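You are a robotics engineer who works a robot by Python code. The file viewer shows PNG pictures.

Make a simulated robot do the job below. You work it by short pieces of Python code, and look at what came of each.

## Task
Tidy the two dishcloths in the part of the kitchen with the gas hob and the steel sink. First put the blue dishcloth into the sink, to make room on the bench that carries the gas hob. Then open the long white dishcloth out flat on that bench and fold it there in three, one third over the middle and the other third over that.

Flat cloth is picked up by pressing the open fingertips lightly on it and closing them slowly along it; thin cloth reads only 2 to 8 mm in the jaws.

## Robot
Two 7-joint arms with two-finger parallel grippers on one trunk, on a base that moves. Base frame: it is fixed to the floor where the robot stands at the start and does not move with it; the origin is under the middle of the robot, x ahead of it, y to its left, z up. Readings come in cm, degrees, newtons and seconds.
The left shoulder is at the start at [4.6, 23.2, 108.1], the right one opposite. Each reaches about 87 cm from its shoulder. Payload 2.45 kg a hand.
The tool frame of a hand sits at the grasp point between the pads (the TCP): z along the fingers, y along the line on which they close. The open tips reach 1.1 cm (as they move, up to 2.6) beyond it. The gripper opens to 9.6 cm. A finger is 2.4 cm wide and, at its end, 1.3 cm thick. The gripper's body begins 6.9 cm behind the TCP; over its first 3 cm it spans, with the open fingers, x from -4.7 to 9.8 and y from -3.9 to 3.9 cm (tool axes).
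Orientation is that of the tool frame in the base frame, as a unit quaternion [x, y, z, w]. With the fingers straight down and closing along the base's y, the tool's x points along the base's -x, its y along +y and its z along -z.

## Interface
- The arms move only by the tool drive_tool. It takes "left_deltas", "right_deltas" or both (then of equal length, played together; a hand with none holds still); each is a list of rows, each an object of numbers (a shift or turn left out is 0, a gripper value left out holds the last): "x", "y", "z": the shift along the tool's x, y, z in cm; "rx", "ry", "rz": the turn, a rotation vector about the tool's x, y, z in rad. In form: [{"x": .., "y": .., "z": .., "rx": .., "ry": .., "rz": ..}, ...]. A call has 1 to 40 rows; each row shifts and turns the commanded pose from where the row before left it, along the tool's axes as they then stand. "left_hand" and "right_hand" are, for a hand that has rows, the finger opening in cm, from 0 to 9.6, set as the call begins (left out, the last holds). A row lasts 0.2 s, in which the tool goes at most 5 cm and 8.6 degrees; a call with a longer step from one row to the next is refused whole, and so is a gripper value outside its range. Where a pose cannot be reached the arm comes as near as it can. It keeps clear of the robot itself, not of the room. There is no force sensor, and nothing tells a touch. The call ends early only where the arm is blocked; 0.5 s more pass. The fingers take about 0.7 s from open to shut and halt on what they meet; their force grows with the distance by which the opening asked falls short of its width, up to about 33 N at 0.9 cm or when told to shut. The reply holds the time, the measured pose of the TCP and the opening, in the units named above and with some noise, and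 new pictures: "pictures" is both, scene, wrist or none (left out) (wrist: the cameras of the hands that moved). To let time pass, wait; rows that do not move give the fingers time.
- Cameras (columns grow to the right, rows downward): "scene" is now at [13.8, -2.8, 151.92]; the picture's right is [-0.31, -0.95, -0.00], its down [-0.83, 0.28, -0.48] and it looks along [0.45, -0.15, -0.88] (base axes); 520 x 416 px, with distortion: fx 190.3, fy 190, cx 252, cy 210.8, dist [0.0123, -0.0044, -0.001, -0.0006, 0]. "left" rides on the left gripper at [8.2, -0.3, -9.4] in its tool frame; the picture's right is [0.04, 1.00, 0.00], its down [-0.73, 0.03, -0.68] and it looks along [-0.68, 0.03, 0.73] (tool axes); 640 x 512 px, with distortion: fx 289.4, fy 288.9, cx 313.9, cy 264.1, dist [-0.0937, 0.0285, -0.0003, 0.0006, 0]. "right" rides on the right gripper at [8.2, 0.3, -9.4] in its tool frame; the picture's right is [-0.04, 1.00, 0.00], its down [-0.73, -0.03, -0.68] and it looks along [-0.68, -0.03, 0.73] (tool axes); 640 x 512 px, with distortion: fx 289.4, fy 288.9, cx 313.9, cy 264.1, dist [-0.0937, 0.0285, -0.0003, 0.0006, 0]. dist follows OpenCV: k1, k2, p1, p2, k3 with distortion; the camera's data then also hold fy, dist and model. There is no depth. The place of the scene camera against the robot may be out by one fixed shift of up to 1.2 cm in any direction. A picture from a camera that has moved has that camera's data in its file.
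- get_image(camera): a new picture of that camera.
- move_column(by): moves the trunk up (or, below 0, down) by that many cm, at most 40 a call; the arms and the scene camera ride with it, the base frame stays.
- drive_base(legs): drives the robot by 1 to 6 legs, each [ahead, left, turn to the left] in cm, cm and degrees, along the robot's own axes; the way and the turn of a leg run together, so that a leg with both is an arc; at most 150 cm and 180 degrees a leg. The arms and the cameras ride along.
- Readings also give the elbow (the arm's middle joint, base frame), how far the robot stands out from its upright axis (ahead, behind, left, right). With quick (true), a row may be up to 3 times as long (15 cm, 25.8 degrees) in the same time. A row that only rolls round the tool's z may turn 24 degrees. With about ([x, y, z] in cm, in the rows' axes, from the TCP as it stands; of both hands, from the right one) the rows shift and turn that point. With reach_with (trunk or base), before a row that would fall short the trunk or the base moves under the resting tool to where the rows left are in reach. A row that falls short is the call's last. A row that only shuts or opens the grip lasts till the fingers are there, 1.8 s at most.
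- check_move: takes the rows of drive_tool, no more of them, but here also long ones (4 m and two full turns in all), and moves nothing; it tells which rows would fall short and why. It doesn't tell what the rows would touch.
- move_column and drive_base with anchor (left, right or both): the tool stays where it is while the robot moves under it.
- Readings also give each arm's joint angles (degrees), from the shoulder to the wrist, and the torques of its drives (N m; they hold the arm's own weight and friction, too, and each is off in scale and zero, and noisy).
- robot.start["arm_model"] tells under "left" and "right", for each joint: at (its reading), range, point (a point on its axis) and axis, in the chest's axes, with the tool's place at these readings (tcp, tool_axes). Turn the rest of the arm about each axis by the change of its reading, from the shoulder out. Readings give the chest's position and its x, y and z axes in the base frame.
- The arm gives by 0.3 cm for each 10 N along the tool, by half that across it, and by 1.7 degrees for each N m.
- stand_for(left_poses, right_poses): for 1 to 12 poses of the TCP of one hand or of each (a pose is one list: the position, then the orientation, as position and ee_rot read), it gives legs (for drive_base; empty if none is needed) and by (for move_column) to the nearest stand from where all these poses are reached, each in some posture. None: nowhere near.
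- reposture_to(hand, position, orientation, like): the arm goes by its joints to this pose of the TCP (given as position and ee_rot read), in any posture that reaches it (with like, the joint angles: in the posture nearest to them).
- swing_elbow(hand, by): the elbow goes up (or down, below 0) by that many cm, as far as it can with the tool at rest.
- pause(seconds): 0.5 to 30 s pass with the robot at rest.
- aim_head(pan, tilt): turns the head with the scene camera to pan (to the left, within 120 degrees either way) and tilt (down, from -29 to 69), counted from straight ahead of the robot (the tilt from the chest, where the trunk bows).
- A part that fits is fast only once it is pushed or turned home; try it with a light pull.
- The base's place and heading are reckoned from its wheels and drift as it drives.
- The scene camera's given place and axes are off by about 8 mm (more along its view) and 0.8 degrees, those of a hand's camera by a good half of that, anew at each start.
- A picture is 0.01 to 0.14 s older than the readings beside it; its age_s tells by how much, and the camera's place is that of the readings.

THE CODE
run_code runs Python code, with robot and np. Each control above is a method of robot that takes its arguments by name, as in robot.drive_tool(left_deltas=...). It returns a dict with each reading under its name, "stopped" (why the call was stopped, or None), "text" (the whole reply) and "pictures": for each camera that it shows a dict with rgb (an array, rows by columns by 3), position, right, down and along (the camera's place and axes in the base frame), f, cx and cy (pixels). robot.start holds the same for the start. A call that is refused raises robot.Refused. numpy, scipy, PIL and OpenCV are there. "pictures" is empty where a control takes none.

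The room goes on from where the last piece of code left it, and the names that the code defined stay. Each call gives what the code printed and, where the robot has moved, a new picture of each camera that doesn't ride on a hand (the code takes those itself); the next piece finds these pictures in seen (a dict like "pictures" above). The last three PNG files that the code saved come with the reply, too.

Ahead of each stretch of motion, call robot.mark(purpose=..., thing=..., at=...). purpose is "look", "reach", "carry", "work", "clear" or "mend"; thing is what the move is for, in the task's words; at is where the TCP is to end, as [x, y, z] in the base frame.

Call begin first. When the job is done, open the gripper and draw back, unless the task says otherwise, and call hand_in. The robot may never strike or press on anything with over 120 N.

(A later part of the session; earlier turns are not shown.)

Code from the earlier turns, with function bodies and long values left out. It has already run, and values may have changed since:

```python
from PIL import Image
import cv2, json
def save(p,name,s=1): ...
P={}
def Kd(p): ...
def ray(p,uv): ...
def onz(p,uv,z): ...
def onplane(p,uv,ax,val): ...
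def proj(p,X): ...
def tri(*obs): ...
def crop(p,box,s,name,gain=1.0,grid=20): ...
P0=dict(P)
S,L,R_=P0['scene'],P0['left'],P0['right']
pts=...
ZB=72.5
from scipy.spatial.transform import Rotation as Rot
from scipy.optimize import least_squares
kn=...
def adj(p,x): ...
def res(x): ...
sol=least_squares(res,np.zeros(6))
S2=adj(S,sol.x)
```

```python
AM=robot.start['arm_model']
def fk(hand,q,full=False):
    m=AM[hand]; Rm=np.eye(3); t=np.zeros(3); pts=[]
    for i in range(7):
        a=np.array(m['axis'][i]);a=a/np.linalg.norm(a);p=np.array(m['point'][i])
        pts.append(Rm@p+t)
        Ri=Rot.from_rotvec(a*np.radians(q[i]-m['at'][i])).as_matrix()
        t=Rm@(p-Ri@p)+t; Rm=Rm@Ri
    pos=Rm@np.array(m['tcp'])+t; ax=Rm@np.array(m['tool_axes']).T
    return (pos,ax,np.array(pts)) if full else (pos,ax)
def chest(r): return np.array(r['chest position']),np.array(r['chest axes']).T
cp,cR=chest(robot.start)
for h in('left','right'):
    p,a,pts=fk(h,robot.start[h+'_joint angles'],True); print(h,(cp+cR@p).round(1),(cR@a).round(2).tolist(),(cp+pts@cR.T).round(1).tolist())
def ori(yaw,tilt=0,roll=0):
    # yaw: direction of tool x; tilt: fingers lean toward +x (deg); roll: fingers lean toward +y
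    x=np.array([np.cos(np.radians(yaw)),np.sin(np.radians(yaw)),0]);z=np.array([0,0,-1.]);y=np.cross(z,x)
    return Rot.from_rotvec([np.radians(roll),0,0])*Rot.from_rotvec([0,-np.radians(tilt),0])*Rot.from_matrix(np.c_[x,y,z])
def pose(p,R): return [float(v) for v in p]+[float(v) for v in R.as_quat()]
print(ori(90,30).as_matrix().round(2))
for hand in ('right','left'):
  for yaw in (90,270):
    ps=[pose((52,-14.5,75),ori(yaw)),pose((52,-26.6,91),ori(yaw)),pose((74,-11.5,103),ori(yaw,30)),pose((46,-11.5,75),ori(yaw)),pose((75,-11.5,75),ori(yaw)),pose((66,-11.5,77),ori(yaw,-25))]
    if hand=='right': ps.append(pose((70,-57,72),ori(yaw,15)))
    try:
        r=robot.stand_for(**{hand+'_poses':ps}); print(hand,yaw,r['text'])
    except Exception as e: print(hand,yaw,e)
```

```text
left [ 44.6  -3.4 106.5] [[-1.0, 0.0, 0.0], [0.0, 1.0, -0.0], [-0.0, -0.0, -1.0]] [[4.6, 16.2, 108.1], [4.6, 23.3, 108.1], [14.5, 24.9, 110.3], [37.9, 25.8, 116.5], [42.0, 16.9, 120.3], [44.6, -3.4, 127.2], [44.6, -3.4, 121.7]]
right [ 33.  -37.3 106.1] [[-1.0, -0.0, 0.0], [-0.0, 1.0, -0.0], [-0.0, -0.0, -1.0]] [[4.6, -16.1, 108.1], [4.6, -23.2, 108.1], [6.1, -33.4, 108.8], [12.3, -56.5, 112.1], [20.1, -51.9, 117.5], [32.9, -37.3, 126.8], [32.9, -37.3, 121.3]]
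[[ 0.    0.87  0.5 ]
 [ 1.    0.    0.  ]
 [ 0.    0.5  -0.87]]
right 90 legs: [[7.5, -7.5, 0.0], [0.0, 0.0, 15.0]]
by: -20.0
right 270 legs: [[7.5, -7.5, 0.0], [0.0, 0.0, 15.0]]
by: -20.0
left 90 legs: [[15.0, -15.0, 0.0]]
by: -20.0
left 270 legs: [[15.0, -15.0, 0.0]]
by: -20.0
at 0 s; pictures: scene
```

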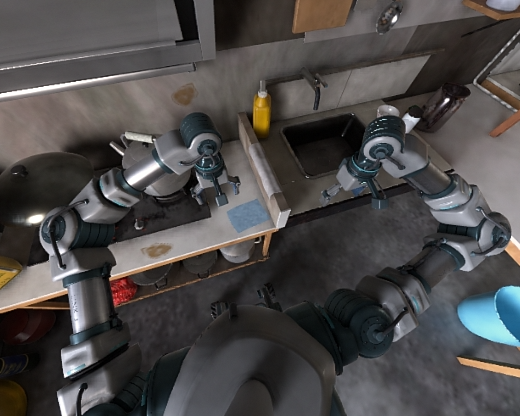

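```python
for uv in [(215,302),(268,283),(212,317)]:
    print('wheel',[onz(S2,uv,z).round(0) for z in (0,8,15)])
print('shelf corner',tri((S2,(268.5,258)),(L,(233,36)),(R_,(352,81))))
print('kettle', [onz(L,uv,z).round(0) for uv,z in [((358,320),86),((365,385),100),((445,275),85)]])
print('kettle handle',tri((S2,(153,139)),(L,(406,386))))
# finger linkage in the tool frame
def tool_cam(hand):
    sg=-1 if hand=='left' else 1
    p=P0[hand]; r=robot.start
    Rm=Rot.from_quat(r[hand+'_ee_rot']).as_matrix(); t=np.array(r[hand+'_position'])
    q=dict(p); q['position']=Rm.T@(p['position']-t)
    for k in('right','down','along'): q[k]=Rm.T@p[k]
    return q
TR=tool_cam('right'); TL=tool_cam('left')
print(TR['position'],TR['right'],TR['down'],TR['along'])
for n,uv in [('distal L',(117,309)),('distal R',(508,297)),('prox L',(197,425)),('prox R',(415,422)),('tip near L',(197,226)),('tip near R',(425,217))]:
    print(n,[onplane(TR,uv,0,x).round(2) for x in (1.2,1.6)])
for n,uv in [('tip far L',(213,264)),('tip far R',(414,258))]:
    print(n,onplane(TR,uv,0,-1.2).round(2))
crop(R_,(80,200,560,450),3,'c.png',1.6,20)
```

```text
wheel [array([28., 19.,  0.]), array([27., 18.,  8.]), array([26., 17., 15.])]
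wheel [array([ 28., -22.,   0.]), array([ 27., -21.,   8.]), array([ 26., -20.,  15.])]
wheel [array([19., 23.,  0.]), array([19., 22.,  8.]), array([18., 21., 15.])]
shelf corner (array([ 42.45, -26.52,  14.94]), [0.38, 0.45, 0.08])
kettle [array([77.,  5., 86.]), array([ 71.,   4., 100.]), array([67., 17., 85.])]
kettle handle (array([96.96, 18.33, 88.58]), [0.05, 0.05])
[ 8.1585074   0.10629851 -9.34370149] [-3.86968492e-02  9.99324603e-01 -9.75396849e-04] [-0.73238447 -0.02896618 -0.68026618] [-0.67981728 -0.02565822  0.73294178]
distal L [array([ 1.2 , -6.58, -3.72]), array([ 1.6 , -6.19, -4.05])]
distal R [array([ 1.2 ,  5.96, -3.63]), array([ 1.6 ,  5.63, -3.96])]
prox L [array([ 1.2 , -2.86, -7.18]), array([ 1.6 , -2.69, -7.31])]
prox R [array([ 1.2 ,  2.11, -7.17]), array([ 1.6 ,  2.  , -7.29])]
tip near L [array([ 1.2 , -5.21,  0.8 ]), array([ 1.6 , -4.91,  0.22])]
tip near R [array([1.2 , 4.58, 0.91]), array([1.6 , 4.32, 0.32])]
tip far L [-1.2  -5.21  0.96]
tip far R [-1.2   4.58  0.97]
at 0 s; pictures: c.png
```

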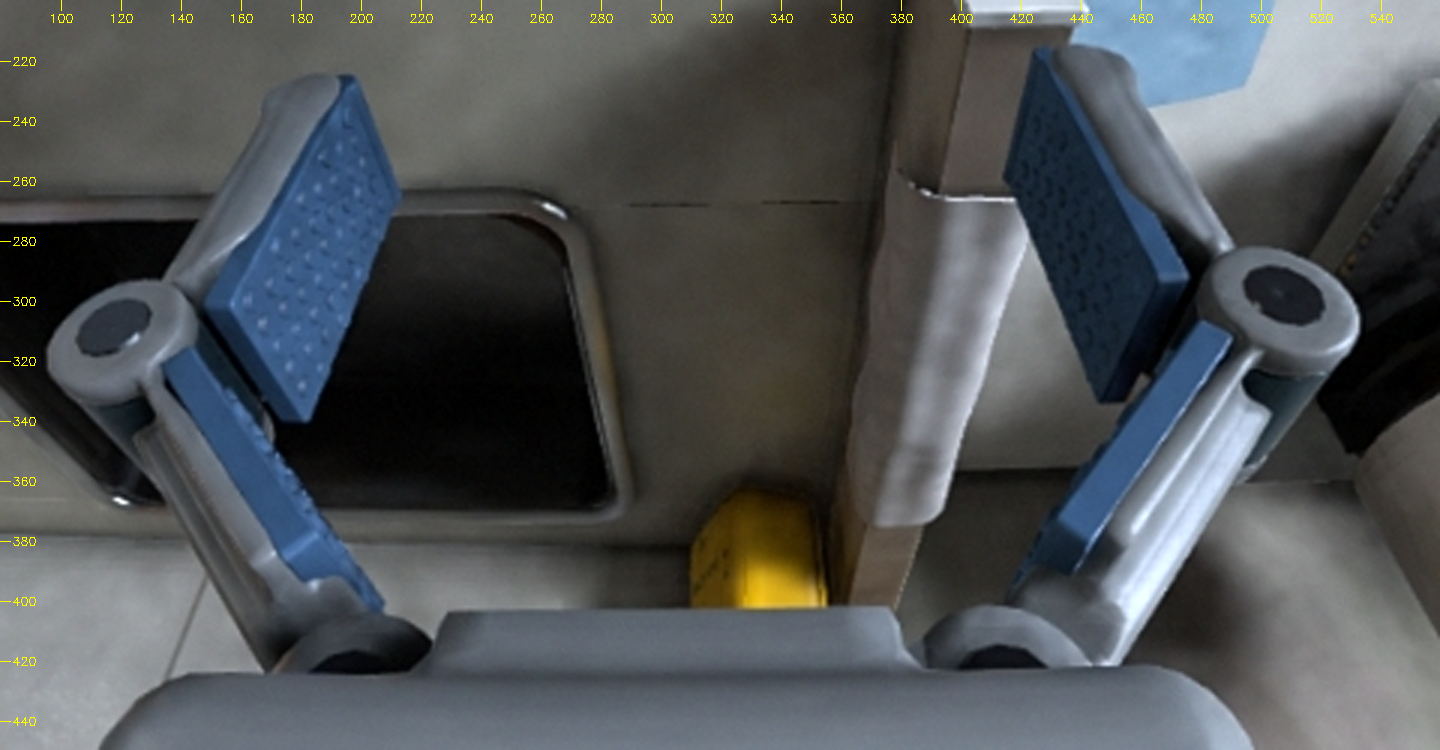

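```python
def ik(hand,p,R,cp,cR,q0,elbow_z=None):
    rg=np.array(AM[hand]['range']); Rm=R.as_matrix()
    def f(q):
        pos,ax,pts=fk(hand,q,True)
        e=[cp+cR@pos-np.array(p), 30*Rot.from_matrix((cR@ax)@Rm.T).as_rotvec(), 0.002*(q-q0)]
        if elbow_z is not None: e.append([0.05*((cp+cR@pts[3])[2]-elbow_z)])
        return np.concatenate(e)
    s=least_squares(f,np.clip(q0,rg[:,0]+1,rg[:,1]-1),bounds=(rg[:,0],rg[:,1]))
    pos,ax,pts=fk(hand,s.x,True)
    return s.x,np.linalg.norm(s.fun[:6]),cp+pts@cR.T
cp2=cp+[11,0,0]
for yaw in (90,270):
    q=np.array(robot.start['right_joint angles'],float); print('yaw',yaw)
    for n,p,R in [('pre',(48,-22,95),ori((180+yaw)/2)),('blue',(52,-14.5,75),ori(yaw)),('over',(56,-27,103),ori(yaw,10)),('sink',(71,-57,72),ori(yaw,20)),('white',(53,-26.6,91),ori(yaw)),('hang',(74,-11.5,104),ori(yaw,30)),('laid',(47,-11.5,75),ori(yaw)),('far',(72.5,-11.5,75),ori(yaw)),('f1',(55,-11.5,76),ori(yaw,40)),('f2',(65,-11.5,77),ori(yaw,-30))]:
        q,e,pts=ik('right',p,R,cp2,cR,q); print(n,q.round(0),round(e,2),'elbow',pts[3].round(0),'wrist',pts[5].round(0))
```

```text
yaw 90
pre [110.  59. -89. 130. -78.  95. -63.] 0.0 elbow [ 35. -51. 112.] wrist [ 48. -22. 116.]
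blue [  85.   42.  -98.  118. -105.   80.  -13.] 0.0 elbow [ 42. -44. 102.] wrist [ 52. -14.  96.]
over [111.  60. -79. 116. -82. 102. -33.] 0.0 elbow [ 35. -51. 113.] wrist [ 52. -27. 123.]
sink [ 76.  60. -86.  55. -88.  52. -96.] 0.0 elbow [ 34. -51. 101.] wrist [ 64. -57.  91.]
white [ 99.  62. -86. 121. -86.  95. -31.] 0.0 elbow [ 34. -52. 109.] wrist [ 53. -27. 112.]
hang [ 110.   29.  -86.   89. -105.   86.  -30.] 0.0 elbow [ 46. -37. 115.] wrist [ 64. -12. 122.]
laid [  85.   39. -100.  125. -108.   81.   -2.] 0.0 elbow [ 43. -43. 101.] wrist [ 47. -11.  96.]
far [ 86.  19. -92.  63. -97.  80. -45.] 0.0 elbow [ 48. -31. 101.] wrist [ 73. -12.  96.]
f1 [  69.   40.  -94.  131. -161.   89.    3.] 0.0 elbow [ 40. -43.  95.] wrist [ 42. -11.  92.]
f2 [  75.   11.  -65.   50. -102.  115.  -52.] 0.0 elbow [ 48. -27.  96.] wrist [ 75. -12.  95.]
yaw 270
pre [ 106.   59.  -85.  130.  -78.   97. -153.] 0.0 elbow [ 36. -51. 111.] wrist [ 48. -22. 116.]
blue [ 123.   20. -147.  122.  -98.   39. -172.] 2.94 elbow [ 46. -33. 120.] wrist [ 49. -14.  95.]
over [  99.   49.  -62.  132.  -83.  115. -172.] 13.3 elbow [ 40. -47. 110.] wrist [ 44. -18. 122.]
sink [  73.   39. -147.    2. -164.  -58. -148.] 9.33 elbow [ 40. -43.  94.] wrist [ 62. -64.  86.]
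white [  90.   22. -147.    2. -164. -111. -106.] 35.11 elbow [ 47. -35. 101.] wrist [ 76. -47.  99.]
hang [ 105.    5. -147.    2. -164.  -78. -110.] 27.94 elbow [ 50. -25. 110.] wrist [ 81. -29. 116.]
laid [ 125.   14. -147.  125.  -92.   35. -172.] 0.0 elbow [ 47. -30. 122.] wrist [ 47. -11.  96.]
far [ 117.   10. -147.   97.  -99.   33. -172.] 12.36 elbow [ 48. -28. 117.] wrist [ 60. -11.  93.]
f1 [ 112.   20. -141.  131. -151.   70. -135.] 0.0 elbow [ 48. -33. 114.] wrist [ 42. -11.  92.]
f2 [  74.   24.  -72.   97.  -90.  109. -172.] 19.66 elbow [ 46. -35.  96.] wrist [ 61.  -7. 101.]
at 0 s; pictures: none, as the robot has not moved
```

```python
def show(r):
    for k in ('stopped','time_s','right_position','right_ee_rot','right_finger_gap','right_joint angles','right_joint torques','right_elbow','left_position','left_elbow','robot x, y, heading','chest position'):
        print(k,r.get(k))
robot.mark(purpose='reach',thing='blue dishcloth',at=[44.5,-37.6,105.8])
r=robot.drive_base(legs=[[11,0,0]])
print(r['text'])
P1={c:robot.get_image(camera=c)['pictures'][c] for c in ('scene','left','right')}
save(P1['left'],'left.png',2); save(P1['right'],'right.png',2)
```

```text
time_s: 1.5
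left_position: [56.06, -3.6, 106.1]
left_ee_rot: [-0.001, 1.0, 0.001, -0.002]
left_finger_gap: 9.6
left_joint angles: [109.9, 9.1, -73.5, 87.9, -77.5, 108.5, -97.3]
left_joint torques: [19.93, 1.55, 7.09, 1.68, 0.16, 0.24, 0.01]
left_elbow: [48.65, 25.89, 116.5]
right_position: [44.46, -37.53, 105.74]
right_ee_rot: [-0.002, 1.0, 0.0, -0.002]
right_finger_gap: 9.6
right_joint angles: [121.2, 80.4, -79.8, 123.2, -66.6, 115.4, -131.5]
right_joint torques: [9.21, -5.15, 7.69, -2.07, 0.14, 0.1, -0.04]
right_elbow: [23.4, -56.64, 111.94]
trunk travel left (down, up): [-25.0, 31.7]
robot x, y, heading: [10.79, 0.37, 0.2]
stands out: [50.0, 29.3, 32.2, 63.9]
chest position: [14.0, -0.24, 108.11]
chest axes: [[0.9915, 0.0019, -0.1302], [-0.0015, 1.0, 0.0027], [0.1302, -0.0025, 0.9915]]
head pan, tilt: [-18.3, 61.2]
at 2 s; pictures: scene, left.png, right.png
```

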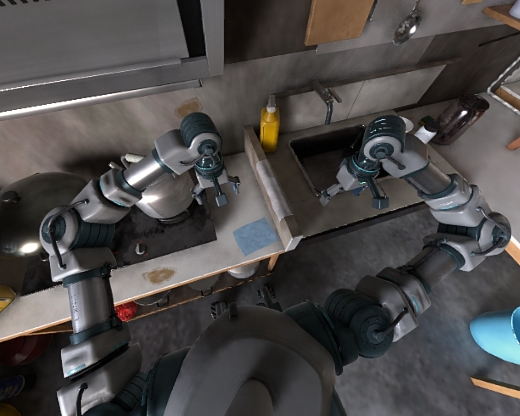

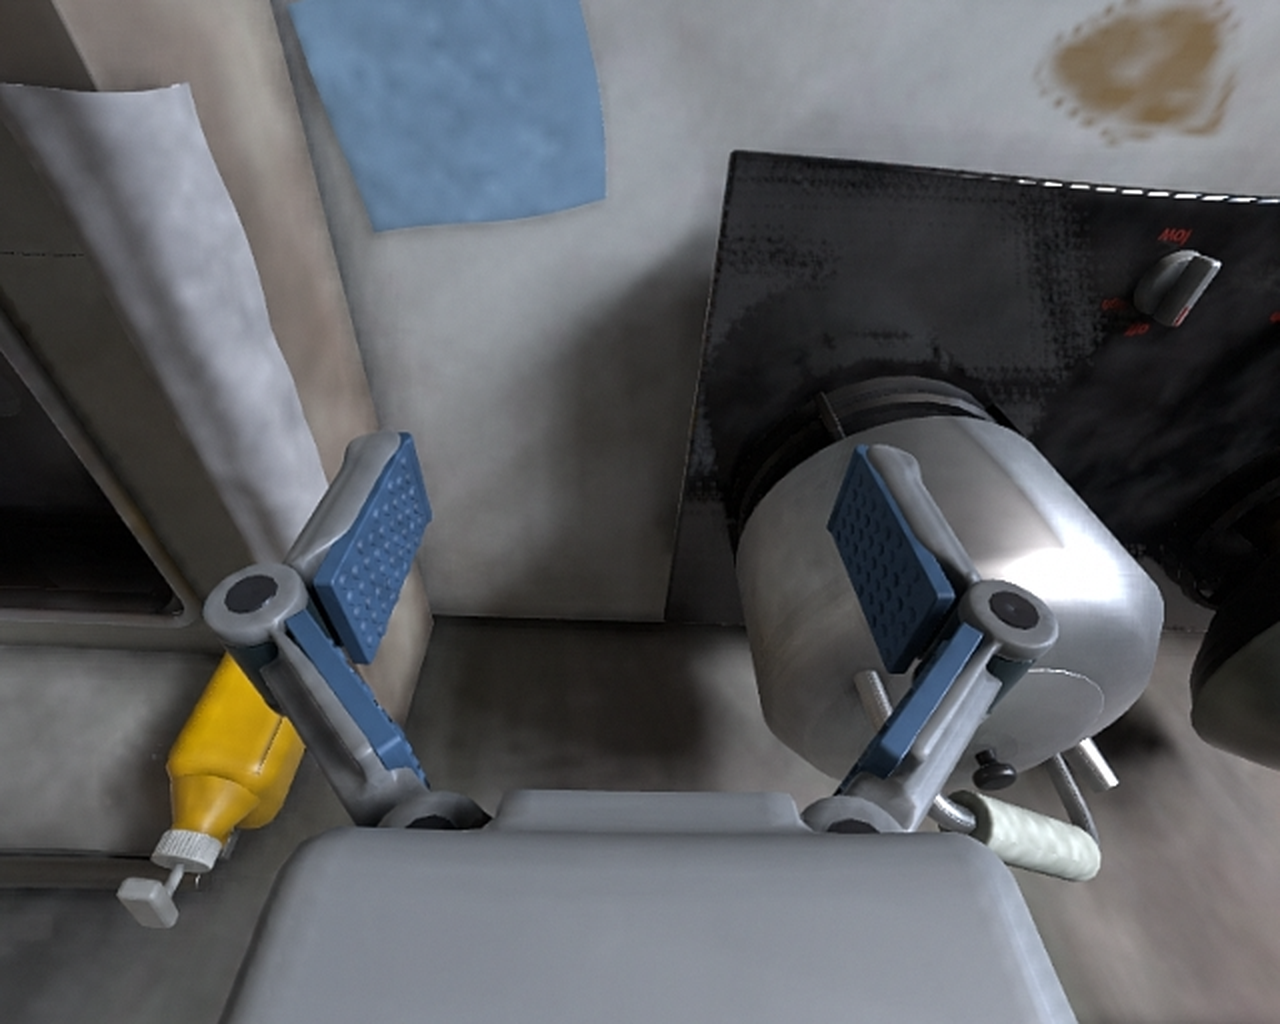

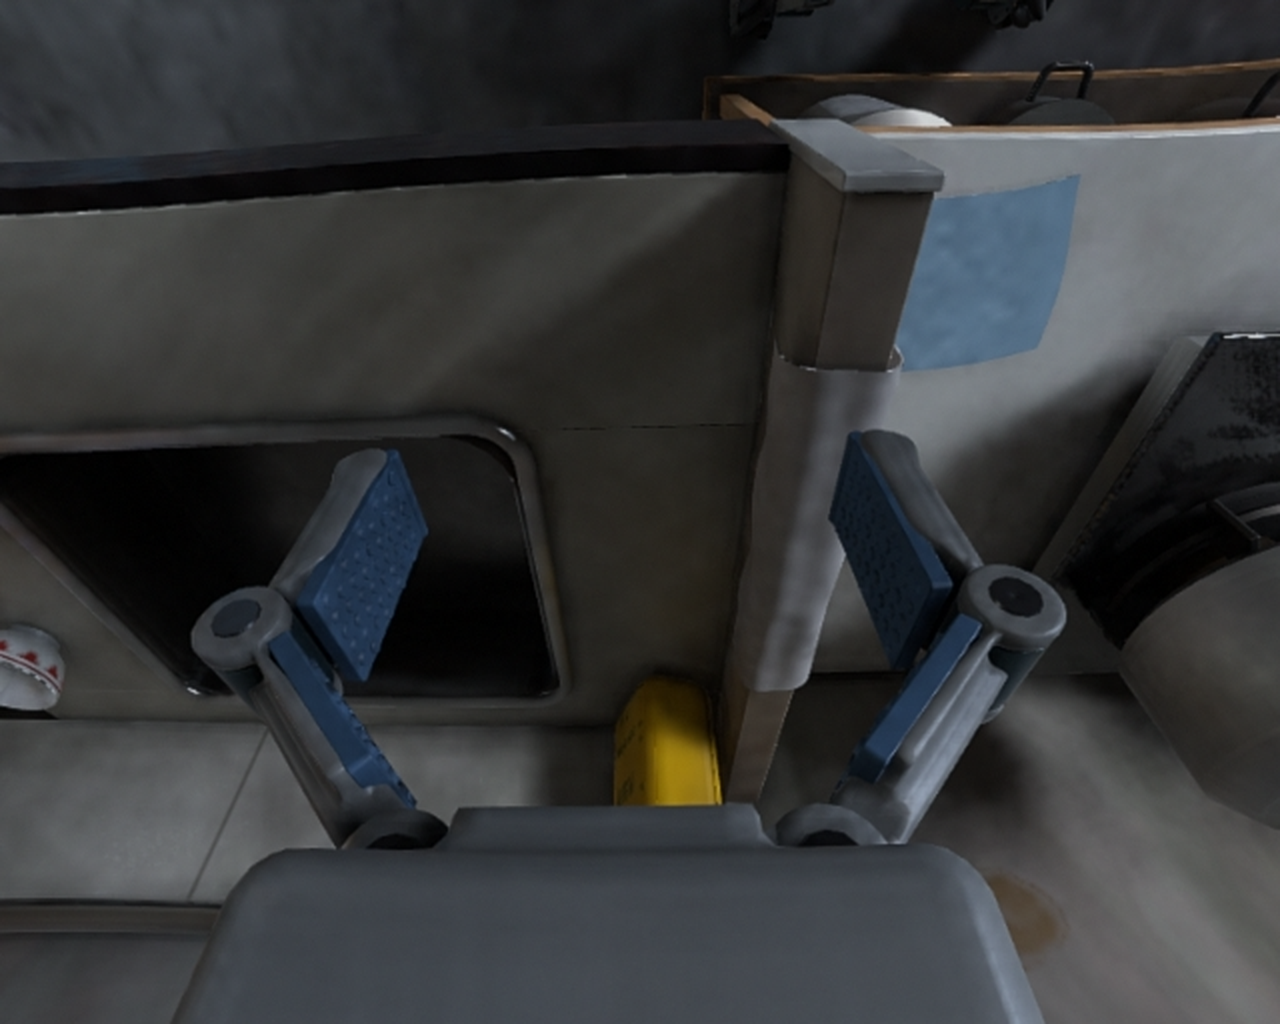

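```python
L1,R1,S1=P1['left'],P1['right'],P1['scene']
print('blue FL',tri((L1,(302.3,99)),(R1,(518,174))),tri((L,(301.5,172.8)),(L1,(302.3,99))),tri((R_,(494.8,228)),(R1,(518,174))))
print('blue FR',tri((L1,(187,115.5)),(L,(202.8,184.5))))
print('blue NL',tri((R_,(508.8,164.8)),(R1,(539.5,87.5))))
print('hob',tri((L1,(366,75.3)),(R1,(606.5,166))))
print('white NL',tri((L1,(94,41.3)),(L,(137.2,159.8))),tri((L1,(94,41.3)),(R1,(447,172))))
print('sink near-left',tri((R1,(255,217)),(R_,(263,269))))
print('hood corner',tri((adj(S1,sol.x),(223,74)),(S2,(215,58.5))))

from scipy.interpolate import CubicSpline, PchipInterpolator
from scipy.spatial.transform import RotationSpline, Slerp
CMD={}
def sync(r,hands=('left','right')):
    for h in hands: CMD[h]=(np.array(r[h+'_position'],float),Rot.from_quat(r[h+'_ee_rot']))
def dense(start,wps,n=600):
    ps=np.array([start[0]]+[np.array(w[0],float) for w in wps]); Rs=Rot.concatenate([start[1]]+[w[1] for w in wps])
    d=[max(np.linalg.norm(ps[i+1]-ps[i]),np.degrees((Rs[i].inv()*Rs[i+1]).magnitude())*0.4,1e-3) for i in range(len(ps)-1)]
    t=np.r_[0,np.cumsum(d)]; tt=np.linspace(0,t[-1],n)
    pp=PchipInterpolator(t,ps)(tt)
    rv=np.array([(Rs[0].inv()*x).as_rotvec() for x in Rs])
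    RR=Rs[0]*Rot.from_rotvec(PchipInterpolator(t,rv)(tt))
    return pp,RR
def plan(hand,wps,v=4.0,w=7.5,n=None,ease=(True,True),start=None):
    start=start or CMD[hand]
    pp,RR=dense(start,wps)
    c=np.maximum(np.linalg.norm(np.diff(pp,axis=0),axis=1)/v,np.degrees((RR[:-1].inv()*RR[1:]).magnitude())/w)+1e-9
    s=np.r_[0,np.cumsum(c)]
    def prof(N):
        a=np.ones(N)
        if ease[0]: a=np.minimum(a,(np.arange(N)+1)/2.5)
        if ease[1]: a=np.minimum(a,(np.arange(N)[::-1]+1)/3.0)
        return a
    if n is None:
        n=1
        while prof(n).sum()<s[-1]: n+=1
    a=prof(n); u=np.cumsum(a)/a.sum()*s[-1]
    idx=np.interp(u,s,np.arange(len(s)))
    P_=np.array([np.interp(idx,np.arange(len(s)),pp[:,k]) for k in range(3)]).T
    RR_=Slerp(np.arange(len(s)),RR)(np.clip(idx,0,len(s)-1))
    return [(P_[i],RR_[i]) for i in range(n)]
def rows(start,poses):
    out=[];p,R=start
    for q,Q in poses:
        d=R.inv().apply(q-p); rv=(R.inv()*Q).as_rotvec()
        out.append(dict(zip(('x','y','z','rx','ry','rz'),[round(float(x),5) for x in np.r_[d,rv]])));p,R=q,Q
    return out
def chk(**poses):
    r=robot.check_move(**{h+'_deltas':rows(CMD[h],ps) for h,ps in poses.items()}); print(r['text']); return r
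LAST={}
def go(right=None,left=None,grip=None,lgrip=None,pics='none',quiet=False):
    kw={}
    if right: kw['right_deltas']=rows(CMD['right'],right)
    if left: kw['left_deltas']=rows(CMD['left'],left)
    if grip is not None: kw['right_hand']=grip
    if lgrip is not None: kw['left_hand']=lgrip
    if pics!='none': kw['pictures']=pics
    r=robot.drive_tool(**kw)
    for h,ps in (('right',right),('left',left)):
        if ps:
            CMD[h]=ps[-1]
            e=np.array(r[h+'_position'])-ps[-1][0]; ea=np.degrees((ps[-1][1].inv()*Rot.from_quat(r[h+'_ee_rot'])).magnitude())
            print(f"t={r['time_s']} {h} pos {r[h+'_position']} err {e.round(2)} {ea:.1f}deg gap {r[h+'_finger_gap']} elbow {r[h+'_elbow']}")
            if not quiet: print('   q',r[h+'_joint angles'],'tq',r[h+'_joint torques'],'chest',r['chest position'])
    if r['stopped']: print('STOPPED',r['stopped'],r['text'])
    LAST['r']=r
    return r
def pic(c): return robot.get_image(camera=c)['pictures'][c]
r=robot.get_image(camera='right'); sync(r)
# blue cloth centre (52.2,-14.5)
Rw=[((46,-27,103.5),ori(150)),((51,-16,93),ori(108)),((52.5,-14,82),ori(90))]
pr=plan('right',Rw)
Lpark=((43,14,104),Rot.from_rotvec(np.radians(20)*np.array([-0.78,-0.62,0]))*ori(128))
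print(Lpark[1].as_matrix().round(2))
pl=plan('left',[Lpark]); print(len(pr),len(pl))
pl=pl+[pl[-1]]*(len(pr)-len(pl))
chk(right=pr,left=pl)
for h,ps in (('right',pr),('left',pl)):
    q=np.array(r[h+'_joint angles'],float)
    for p,Q in ps[::2]+ps[-1:]:
        q,e,pts=ik(h,p,Q,*chest(r),q); print(h,p.round(0),q.round(0),round(e,2),pts[3].round(0),pts[5].round(0))
```

```text
blue FL (array([57.15, -5.02, 72.15]), [0.09, 0.09]) (array([57.23, -5.18, 72.22]), [0.13, 0.13]) (array([57.13, -4.8 , 72.07]), [0.11, 0.11])
blue FR (array([ 59.75, -21.53,  72.22]), [0.11, 0.11])
blue NL (array([44.39, -7.61, 72.73]), [0.07, 0.07])
hob (array([52.95,  2.15, 78.79]), [0.1, 0.1])
white NL (array([ 50.16, -23.36,  84.9 ]), [0.1, 0.1]) (array([ 50.27, -23.15,  85.15]), [0.15, 0.15])
sink near-left (array([ 59.73, -47.37,  78.76]), [0.24, 0.24])
hood corner (array([ 93.17, -15.99, 118.19]), [0.01, 0.01])
Traceback (most recent call last):
  File "code10", line 69, in <module>
    r=robot.get_image(camera='right'); sync(r)
                                       ~~~~^^^
  File "code10", line 15, in sync
    for h in hands: CMD[h]=(np.array(r[h+'_position'],float),Rot.from_quat(r[h+'_ee_rot']))
                                     ~^^^^^^^^^^^^^^^
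KeyError: 'left_position'
at 2 s; pictures: none, as the robot has not moved
```

```python
print(r.keys())
r={'left_position':[56.06,-3.6,106.1],'left_ee_rot':[-0.001,1.0,0.001,-0.002],'right_position':[44.46,-37.53,105.74],'right_ee_rot':[-0.002,1.0,0.0,-0.002],
'left_joint angles':[109.9,9.1,-73.5,87.9,-77.5,108.5,-97.3],'right_joint angles':[121.2,80.4,-79.8,123.2,-66.6,115.4,-131.5],'chest position':[14.0,-0.24,108.11],'chest axes':[[0.9915,0.0019,-0.1302],[-0.0015,1.0,0.0027],[0.1302,-0.0025,0.9915]]}
sync(r); ZB=72.3
Rw=[((46,-29,103.5),ori(155)),((51,-16,94),ori(108)),((52.5,-14,82),ori(90))]
pr=plan('right',Rw)
Lpark=((44,15,104),Rot.from_rotvec(np.radians(18)*np.array([-0.78,-0.62,0]))*ori(130))
print(Lpark[1].as_matrix().round(2))
pl=plan('left',[Lpark]); print(len(pr),len(pl))
pl=pl+[pl[-1]]*(len(pr)-len(pl))
chk(right=pr,left=pl)
for h,ps in (('right',pr),('left',pl)):
    q=np.array(r[h+'_joint angles'],float)
    for p,Q in ps[::2]+ps[-1:]:
        q,e,pts=ik(h,p,Q,*chest(r),q); print(h,p.round(0),q.round(0),round(e,2),pts[3].round(0),pts[5].round(0))
```

```text
dict_keys(['stopped', 'text', 'taken', 'pictures'])
[[-0.61  0.77  0.19]
 [ 0.73  0.64 -0.24]
 [-0.31 -0.01 -0.95]]
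15 9
every row is in reach
right [ 45. -36. 106.] [ 121.   79.  -80.  123.  -67.  114. -128.] 0.0 [ 24. -56. 112.] [ 45. -36. 126.]
right [ 45. -32. 105.] [ 120.   73.  -82.  126.  -66.  110. -107.] 0.0 [ 27. -55. 113.] [ 45. -32. 125.]
right [ 46. -27. 103.] [119.  67. -85. 127. -67. 104. -86.] 0.0 [ 31. -53. 114.] [ 46. -27. 123.]
right [ 48. -23. 101.] [118.  59. -88. 127. -70.  99. -65.] 0.0 [ 35. -51. 115.] [ 48. -23. 121.]
right [ 50. -19.  98.] [115.  52. -91. 125. -73.  94. -47.] 0.0 [ 38. -48. 115.] [ 50. -19. 118.]
right [ 51. -16.  93.] [111.  46. -95. 123. -79.  89. -30.] 0.0 [ 41. -46. 114.] [ 51. -16. 114.]
right [ 52. -14.  86.] [ 104.   43. -100.  121.  -89.   83.  -16.] 0.0 [ 43. -44. 110.] [ 52. -14. 107.]
right [ 52. -14.  82.] [ 100.   42. -103.  120.  -94.   80.  -12.] 0.0 [ 43. -44. 109.] [ 53. -14. 103.]
right [ 52. -14.  82.] [ 100.   42. -103.  120.  -94.   80.  -12.] 0.0 [ 43. -44. 109.] [ 53. -14. 103.]
left [ 55.  -3. 106.] [109.  11. -73.  91. -78. 108. -99.] 0.0 [ 49.  27. 116.] [ 55.  -2. 127.]
left [ 52.   2. 105.] [ 107.   21.  -70.  107.  -78.  106. -106.] 0.0 [ 48.  33. 115.] [ 51.   3. 126.]
left [ 49.   7. 105.] [ 104.   32.  -65.  121.  -78.  105. -117.] 0.0 [ 46.  39. 113.] [ 46.  10. 125.]
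left [ 46.  12. 104.] [ 100.   44.  -58.  133.  -75.  102. -131.] 0.0 [ 42.  45. 111.] [ 42.  17. 124.]
left [ 44.  15. 104.] [  97.   51.  -53.  138.  -73.  100. -140.] 0.0 [ 39.  49. 110.] [ 40.  20. 124.]
left [ 44.  15. 104.] [  97.   51.  -53.  138.  -73.  100. -140.] 0.0 [ 39.  49. 110.] [ 40.  20. 124.]
left [ 44.  15. 104.] [  97.   51.  -53.  138.  -73.  100. -140.] 0.0 [ 39.  49. 110.] [ 40.  20. 124.]
left [ 44.  15. 104.] [  97.   51.  -53.  138.  -73.  100. -140.] 0.0 [ 39.  49. 110.] [ 40.  20. 124.]
left [ 44.  15. 104.] [  97.   51.  -53.  138.  -73.  100. -140.] 0.0 [ 39.  49. 110.] [ 40.  20. 124.]
at 2 s; pictures: scene
```

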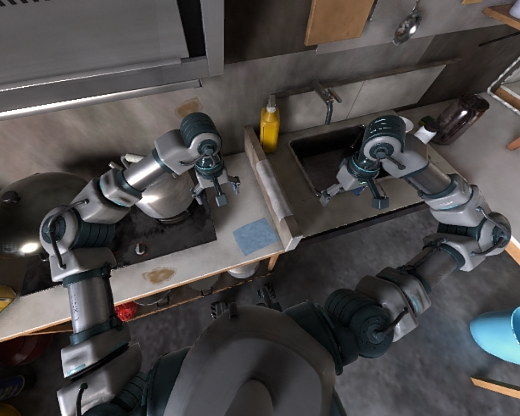

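```python
Lpark=((46,14,104),Lpark[1])
pl=plan('left',[Lpark],n=10); pl=pl+[pl[-1]]*(len(pr)-len(pl))
robot.mark(purpose='reach',thing='blue dishcloth',at=[52.5,-14,74.8])
r=go(right=pr,left=pl,grip=4.0)
P2={c:pic(c) for c in ('left','right')}
save(P2['left'],'left.png',2); save(P2['right'],'right.png',2)
```

```text
t=5.6 right pos [52.5, -13.96, 82.25] err [0.   0.04 0.25] 0.3deg gap 3.98 elbow [42.83, -44.05, 109.18]
   q [100.7, 41.9, -102.9, 120.8, -93.4, 79.6, -10.8] tq [16.94, 0.18, 9.07, 0.42, 0.01, -0.02, -0.09] chest [13.89, 0.03, 108.22]
t=5.6 left pos [45.93, 14.03, 104.11] err [-0.07  0.03  0.11] 0.4deg gap 9.6 elbow [38.17, 48.44, 112.87]
   q [105.8, 51.8, -64.0, 135.6, -73.3, 93.9, -142.6] tq [13.4, 0.74, 4.53, -0.87, -0.15, -0.06, -0.01] chest [13.89, 0.03, 108.22]
at 6 s; pictures: scene, left.png, right.png
```

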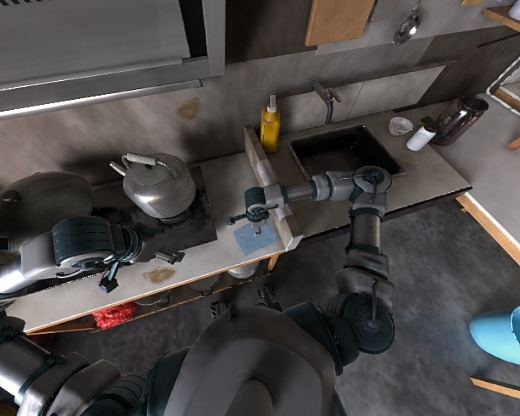

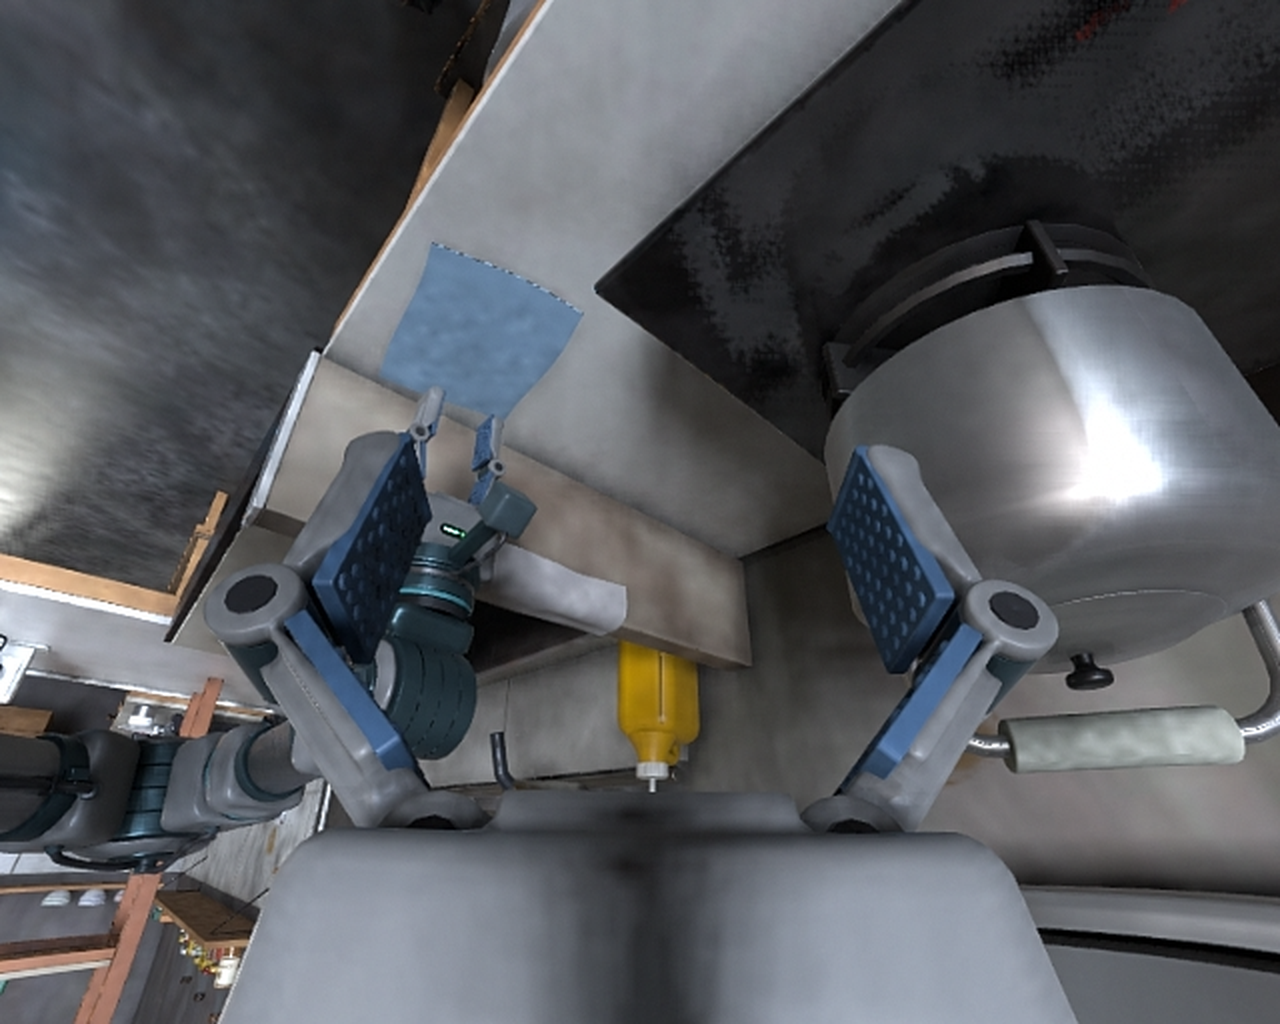

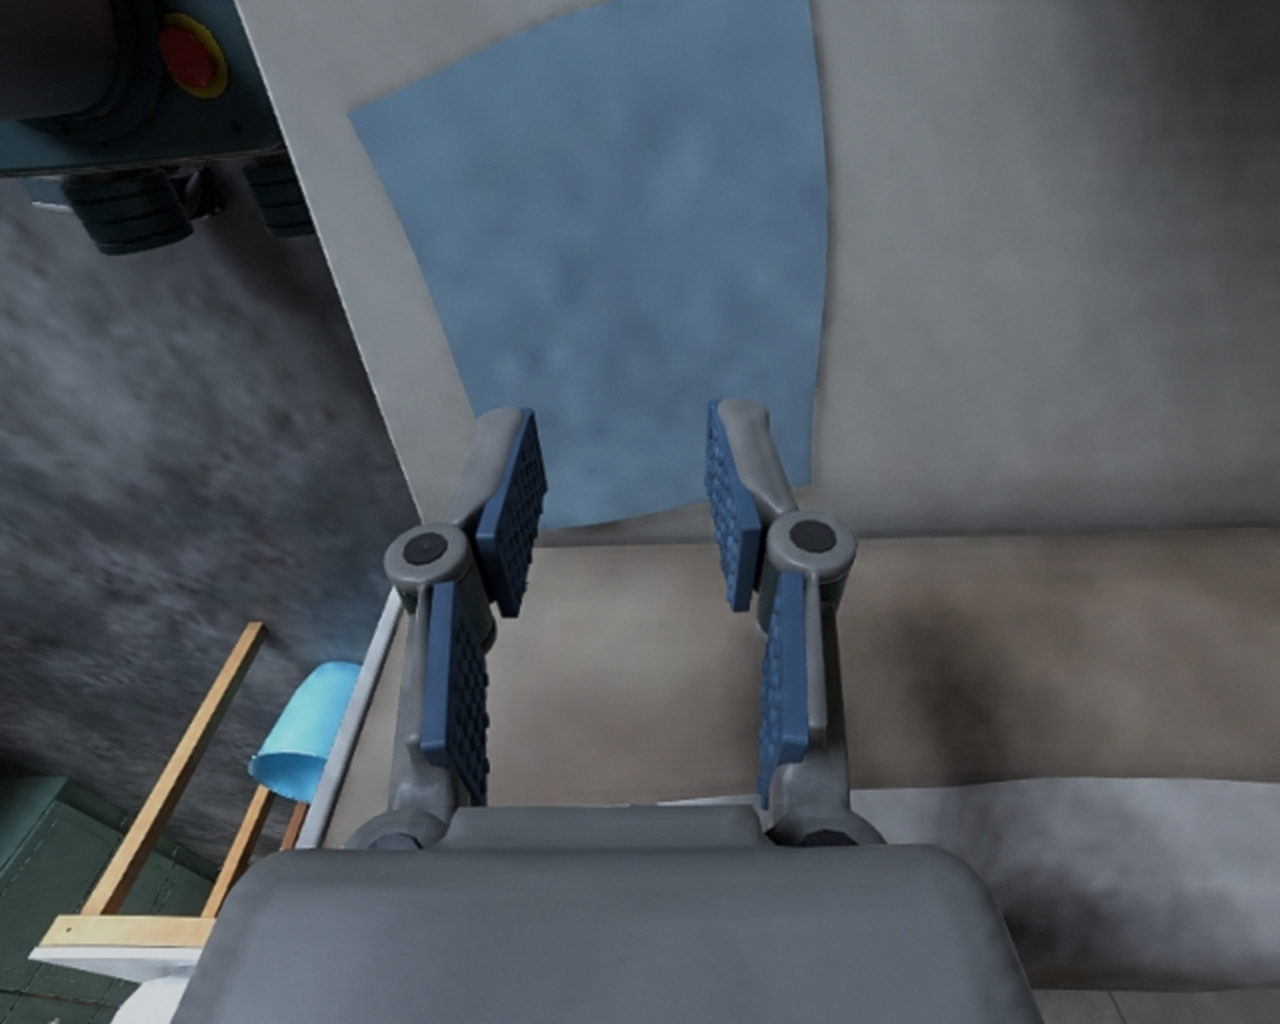

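```python
L2,R2=P2['left'],P2['right']
def sub(p,uv,w=3):
    g=cv2.cvtColor(p['rgb'],cv2.COLOR_RGB2HSV)[...,1].astype(np.float32) if w<0 else cv2.cvtColor(p['rgb'],cv2.COLOR_RGB2GRAY).astype(np.float32)
    c=np.array([[uv]],np.float32); cv2.cornerSubPix(g,c,(abs(w),abs(w)),(-1,-1),(3,40,0.01)); c=c[0,0]
    return tuple(c) if np.linalg.norm(c-uv)<2 else uv
V={'L':(L,'left'),'R':(R_,'right'),'L1':(L1,'left'),'R1':(R1,'right'),'L2':(L2,'left'),'R2':(R2,'right')}
OB={
'bNL':{'L':(287.2,85.8),'R':(508.8,164.8),'R1':(539.5,87.5),'L2':(215.5,120.5),'R2':(173.5,56.3)},
'bFL':{'L':(301.8,172.8),'R':(494.8,228),'L1':(302.3,99),'R1':(518,174),'L2':(291,156.5)},
'bFR':{'L':(202.8,184.5),'L1':(187,115.5),'R2':(405,242.5)},
'bNR':{'L':(170.8,103.5),'L1':(144.5,2.5),'L2':(189.5,188)},
'hob':{'L':(353.5,168.2),'R':(565.8,231.3),'L1':(366,75.3),'R1':(606.5,166),'L2':(297,144)},
'dTL':{'L':(69.2,78.5),'R':(442.3,202.5),'R1':(471.5,86)},
'dTR':{'L':(18.8,77.2),'R':(402,203.8),'R1':(422.5,87.5)},
'back':{'L':(224.8,332.8),'L1':(216.5,307.5),'L2':(371,279)},
'wNL':{'L':(137.2,159.8),'L1':(94,41.3),'R2':(328,401)},
}
tiles=[]
for k,o in OB.items():
    row=[]
    for vn,uv in o.items():
        p=V[vn][0]; a=cv2.getRectSubPix(p['rgb'],(17,17),(float(uv[0]),float(uv[1]))); a=cv2.resize(a,None,fx=8,fy=8,interpolation=cv2.INTER_CUBIC)
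        a=np.clip((a.astype(float)-a.min())/(a.max()-a.min()+1)*255,0,255).astype(np.uint8).copy()
        cv2.drawMarker(a,(68,68),(255,0,0),0,10); cv2.putText(a,k+' '+vn,(2,12),0,.45,(255,255,0),1); row.append(a)
    row+= [np.zeros_like(row[0])]*(5-len(row)); tiles.append(np.hstack(row))
Image.fromarray(np.vstack(tiles)).save('a.png')
crop(R2,(230,180,410,320),6,'b.png',1.6,10)
```

```text
at 6 s; pictures: a.png, b.png
```

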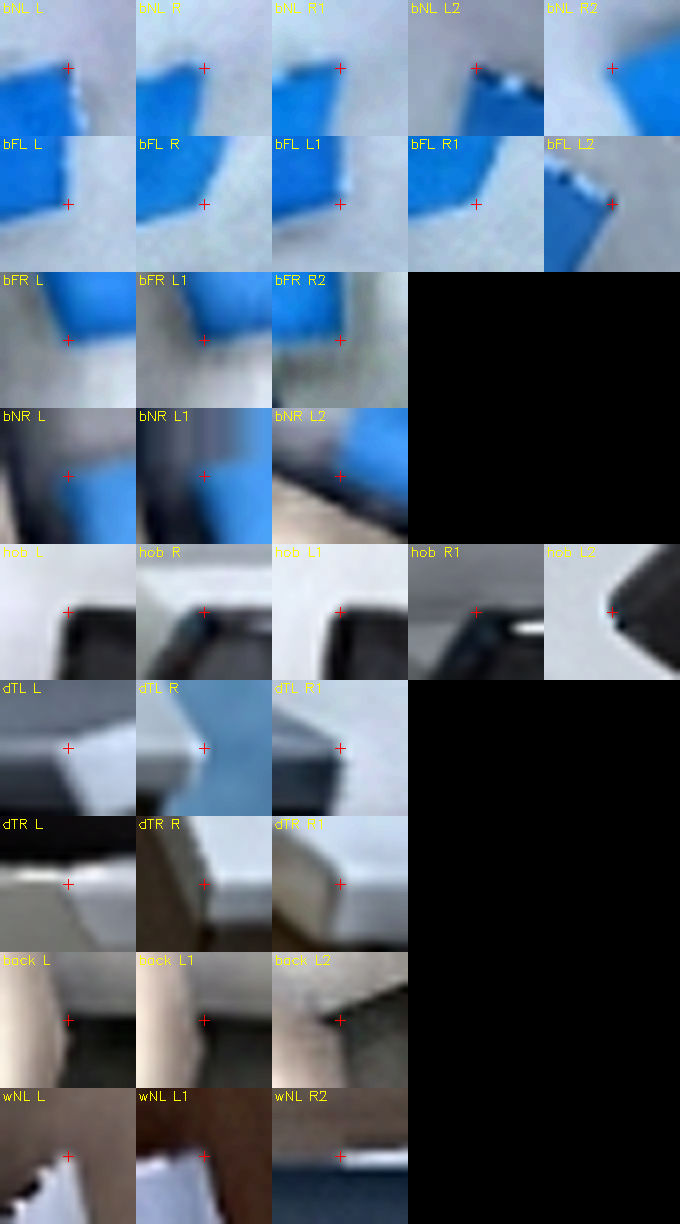

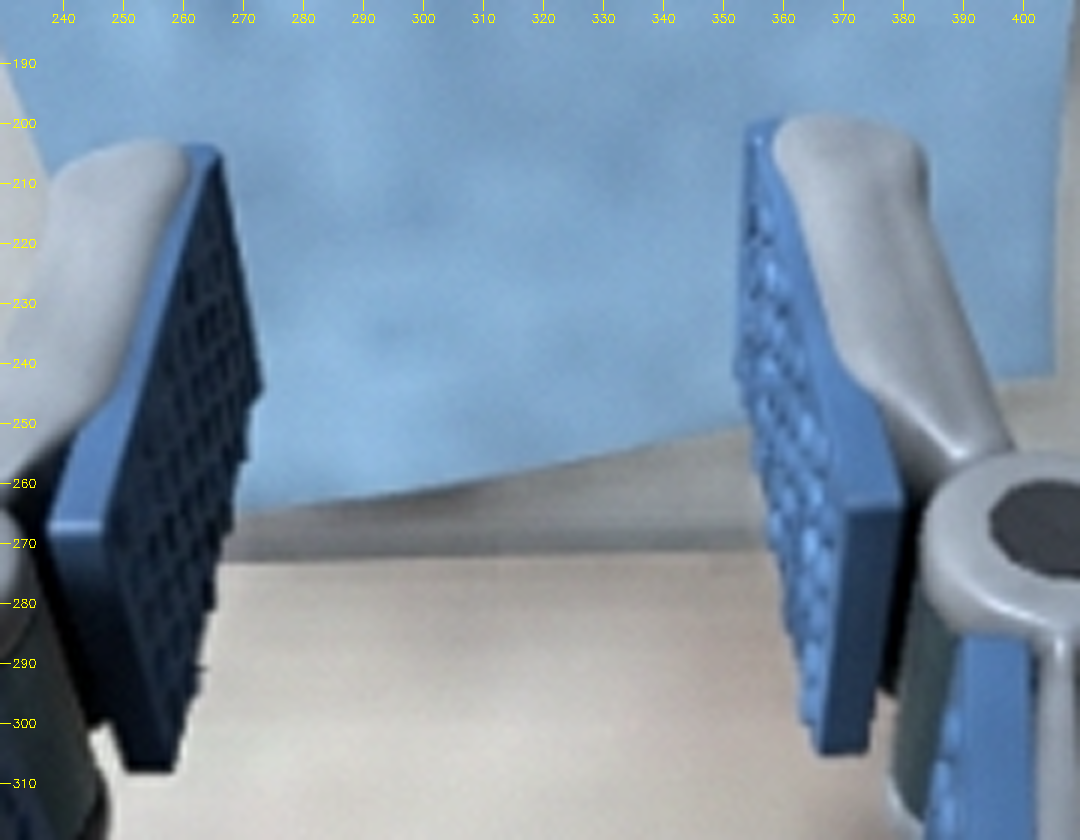

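```python
OB['back']={'L':(225,332),'L1':(216.5,306.7),'L2':(369.5,279)}
OB['wNL']={'L':(137.2,159.8),'L1':(94,41.3)}
OB['bNL']['R2']=(173,55.3); OB['bFR']['R2']=(405.5,242.3)
def cadj(p,x):
    # x in camera axes
    B=np.array([p['right'],p['down'],p['along']]).T; q=dict(p)
    q['position']=p['position']+B@x[:3]; Bn=B@Rot.from_rotvec(x[3:]).as_matrix()
    q['right'],q['down'],q['along']=Bn.T
    return q
names=list(OB); X0=np.array([tri(*[(V[v][0],uv) for v,uv in OB[k].items()])[0] for k in names])
tips={'right':[((1.15,-4.8,1.1),(197.5,225.5)),((1.15,4.8,1.1),(424.5,216.5)),((-1.15,-4.8,1.1),(213,264)),((-1.15,4.8,1.1),(414,258)),
   ((1.15,-2,2.55),(266,204)),((1.15,2,2.55),(354.3,200)),((-1.15,-2,2.55),(273,244.5)),((-1.15,2,2.55),(352,241.5))],
 'left':[((1.15,-4.8,1.1),(205.5,216)),((1.15,4.8,1.1),(429.5,222.5)),((-1.15,-4.8,1.1),(215.5,258.5)),((-1.15,4.8,1.1),(414,262.5))]}
def res2(x):
    c={'left':x[:6],'right':x[6:12]}; X=x[12:12+3*len(names)].reshape(-1,3); vp=x[12+3*len(names):].reshape(-1,6)
    e=[]
    cams={vn:cadj(cadj(V[vn][0],c[V[vn][1]]),vp[i]) for i,vn in enumerate(V)}
    for i,k in enumerate(names):
        for vn,uv in OB[k].items(): e.append((proj(cams[vn],X[i])[0]-uv)/0.7)
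    for h,T in (('left',TL),('right',TR)):
        for Xt,uv in tips[h]: e.append((proj(cadj(T,c[h]),Xt)[0]-uv)/1.5)
        e+= [c[h][:3]/0.35,c[h][3:]/np.radians(0.4)]
    e+=[vp[:,:3].ravel()/0.08,vp[:,3:].ravel()/np.radians(0.12)]
    return np.concatenate(e)
s2=least_squares(res2,np.r_[np.zeros(12),X0.ravel(),np.zeros(6*len(V))])
CAL={'left':s2.x[:6],'right':s2.x[6:12]}
for h in CAL: print(h,CAL[h][:3].round(2),np.degrees(CAL[h][3:]).round(2))
Xs=s2.x[12:12+3*len(names)].reshape(-1,3)
cov=np.linalg.inv(s2.jac.T@s2.jac)
for i,k in enumerate(names): print(k,Xs[i].round(2),np.sqrt(np.diag(cov))[12+3*i:15+3*i].round(2))
print(np.sqrt(np.mean(s2.fun**2)))
def cpic(c):
    p=pic(c); return cadj(p,CAL[c]) if c in CAL else adj(p,sol.x)
```

```text
left [-0.04 -0.11  0.25] [-0.18 -0.08  0.17]
right [ 0.46 -0.16  0.39] [-0.08 -0.61  0.12]
bNL [45.01 -7.38 71.83] [0.1  0.09 0.16]
bFL [57.47 -5.21 71.89] [0.11 0.1  0.22]
bFR [ 60.02 -21.69  71.86] [0.15 0.24 0.36]
bNR [ 47.49 -23.69  71.98] [0.11 0.21 0.35]
hob [53.3   1.84 78.76] [0.09 0.09 0.18]
dTL [ 41.59 -24.47  88.36] [0.08 0.08 0.11]
dTR [ 41.62 -28.61  88.42] [0.08 0.08 0.12]
back [103.45 -25.5   71.53] [0.79 0.39 0.62]
wNL [ 50.32 -23.53  84.48] [0.11 0.22 0.33]
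0.4971928430425987
at 6 s; pictures: none, as the robot has not moved
```

```python
R90=ori(90)
r=go(right=plan('right',[((52.5,-14,74.9),R90)],v=2.5))
r=go(right=plan('right',[((52.5,-14,74.2),R90)],n=2))
P3={c:cpic(c) for c in ('left','right')}
crop(P3['right'],(160,100,480,340),4,'b.png',1.6,20); crop(P3['left'],(170,100,330,300),5,'a.png',1.3,20)
```

```text
t=6.8 right pos [52.45, -13.96, 75.02] err [-0.05  0.04  0.12] 0.3deg gap 3.98 elbow [43.63, -43.79, 105.47]
   q [94.1, 40.2, -107.8, 117.5, -101.8, 73.8, -10.3] tq [17.5, 0.9, 9.13, 1.68, -0.02, -0.09, -0.02] chest [14.06, 0.07, 108.04]
t=7.5 right pos [52.28, -14.03, 74.8] err [-0.22 -0.03  0.6 ] 0.4deg gap 3.98 elbow [43.75, -43.08, 105.3]
   q [93.5, 40.1, -107.9, 117.2, -102.5, 73.4, -10.3] tq [14.05, -0.19, 6.8, 0.8, 0.08, -0.07, -0.12] chest [14.03, 0.12, 108.09]
at 8 s; pictures: scene, b.png, a.png
```

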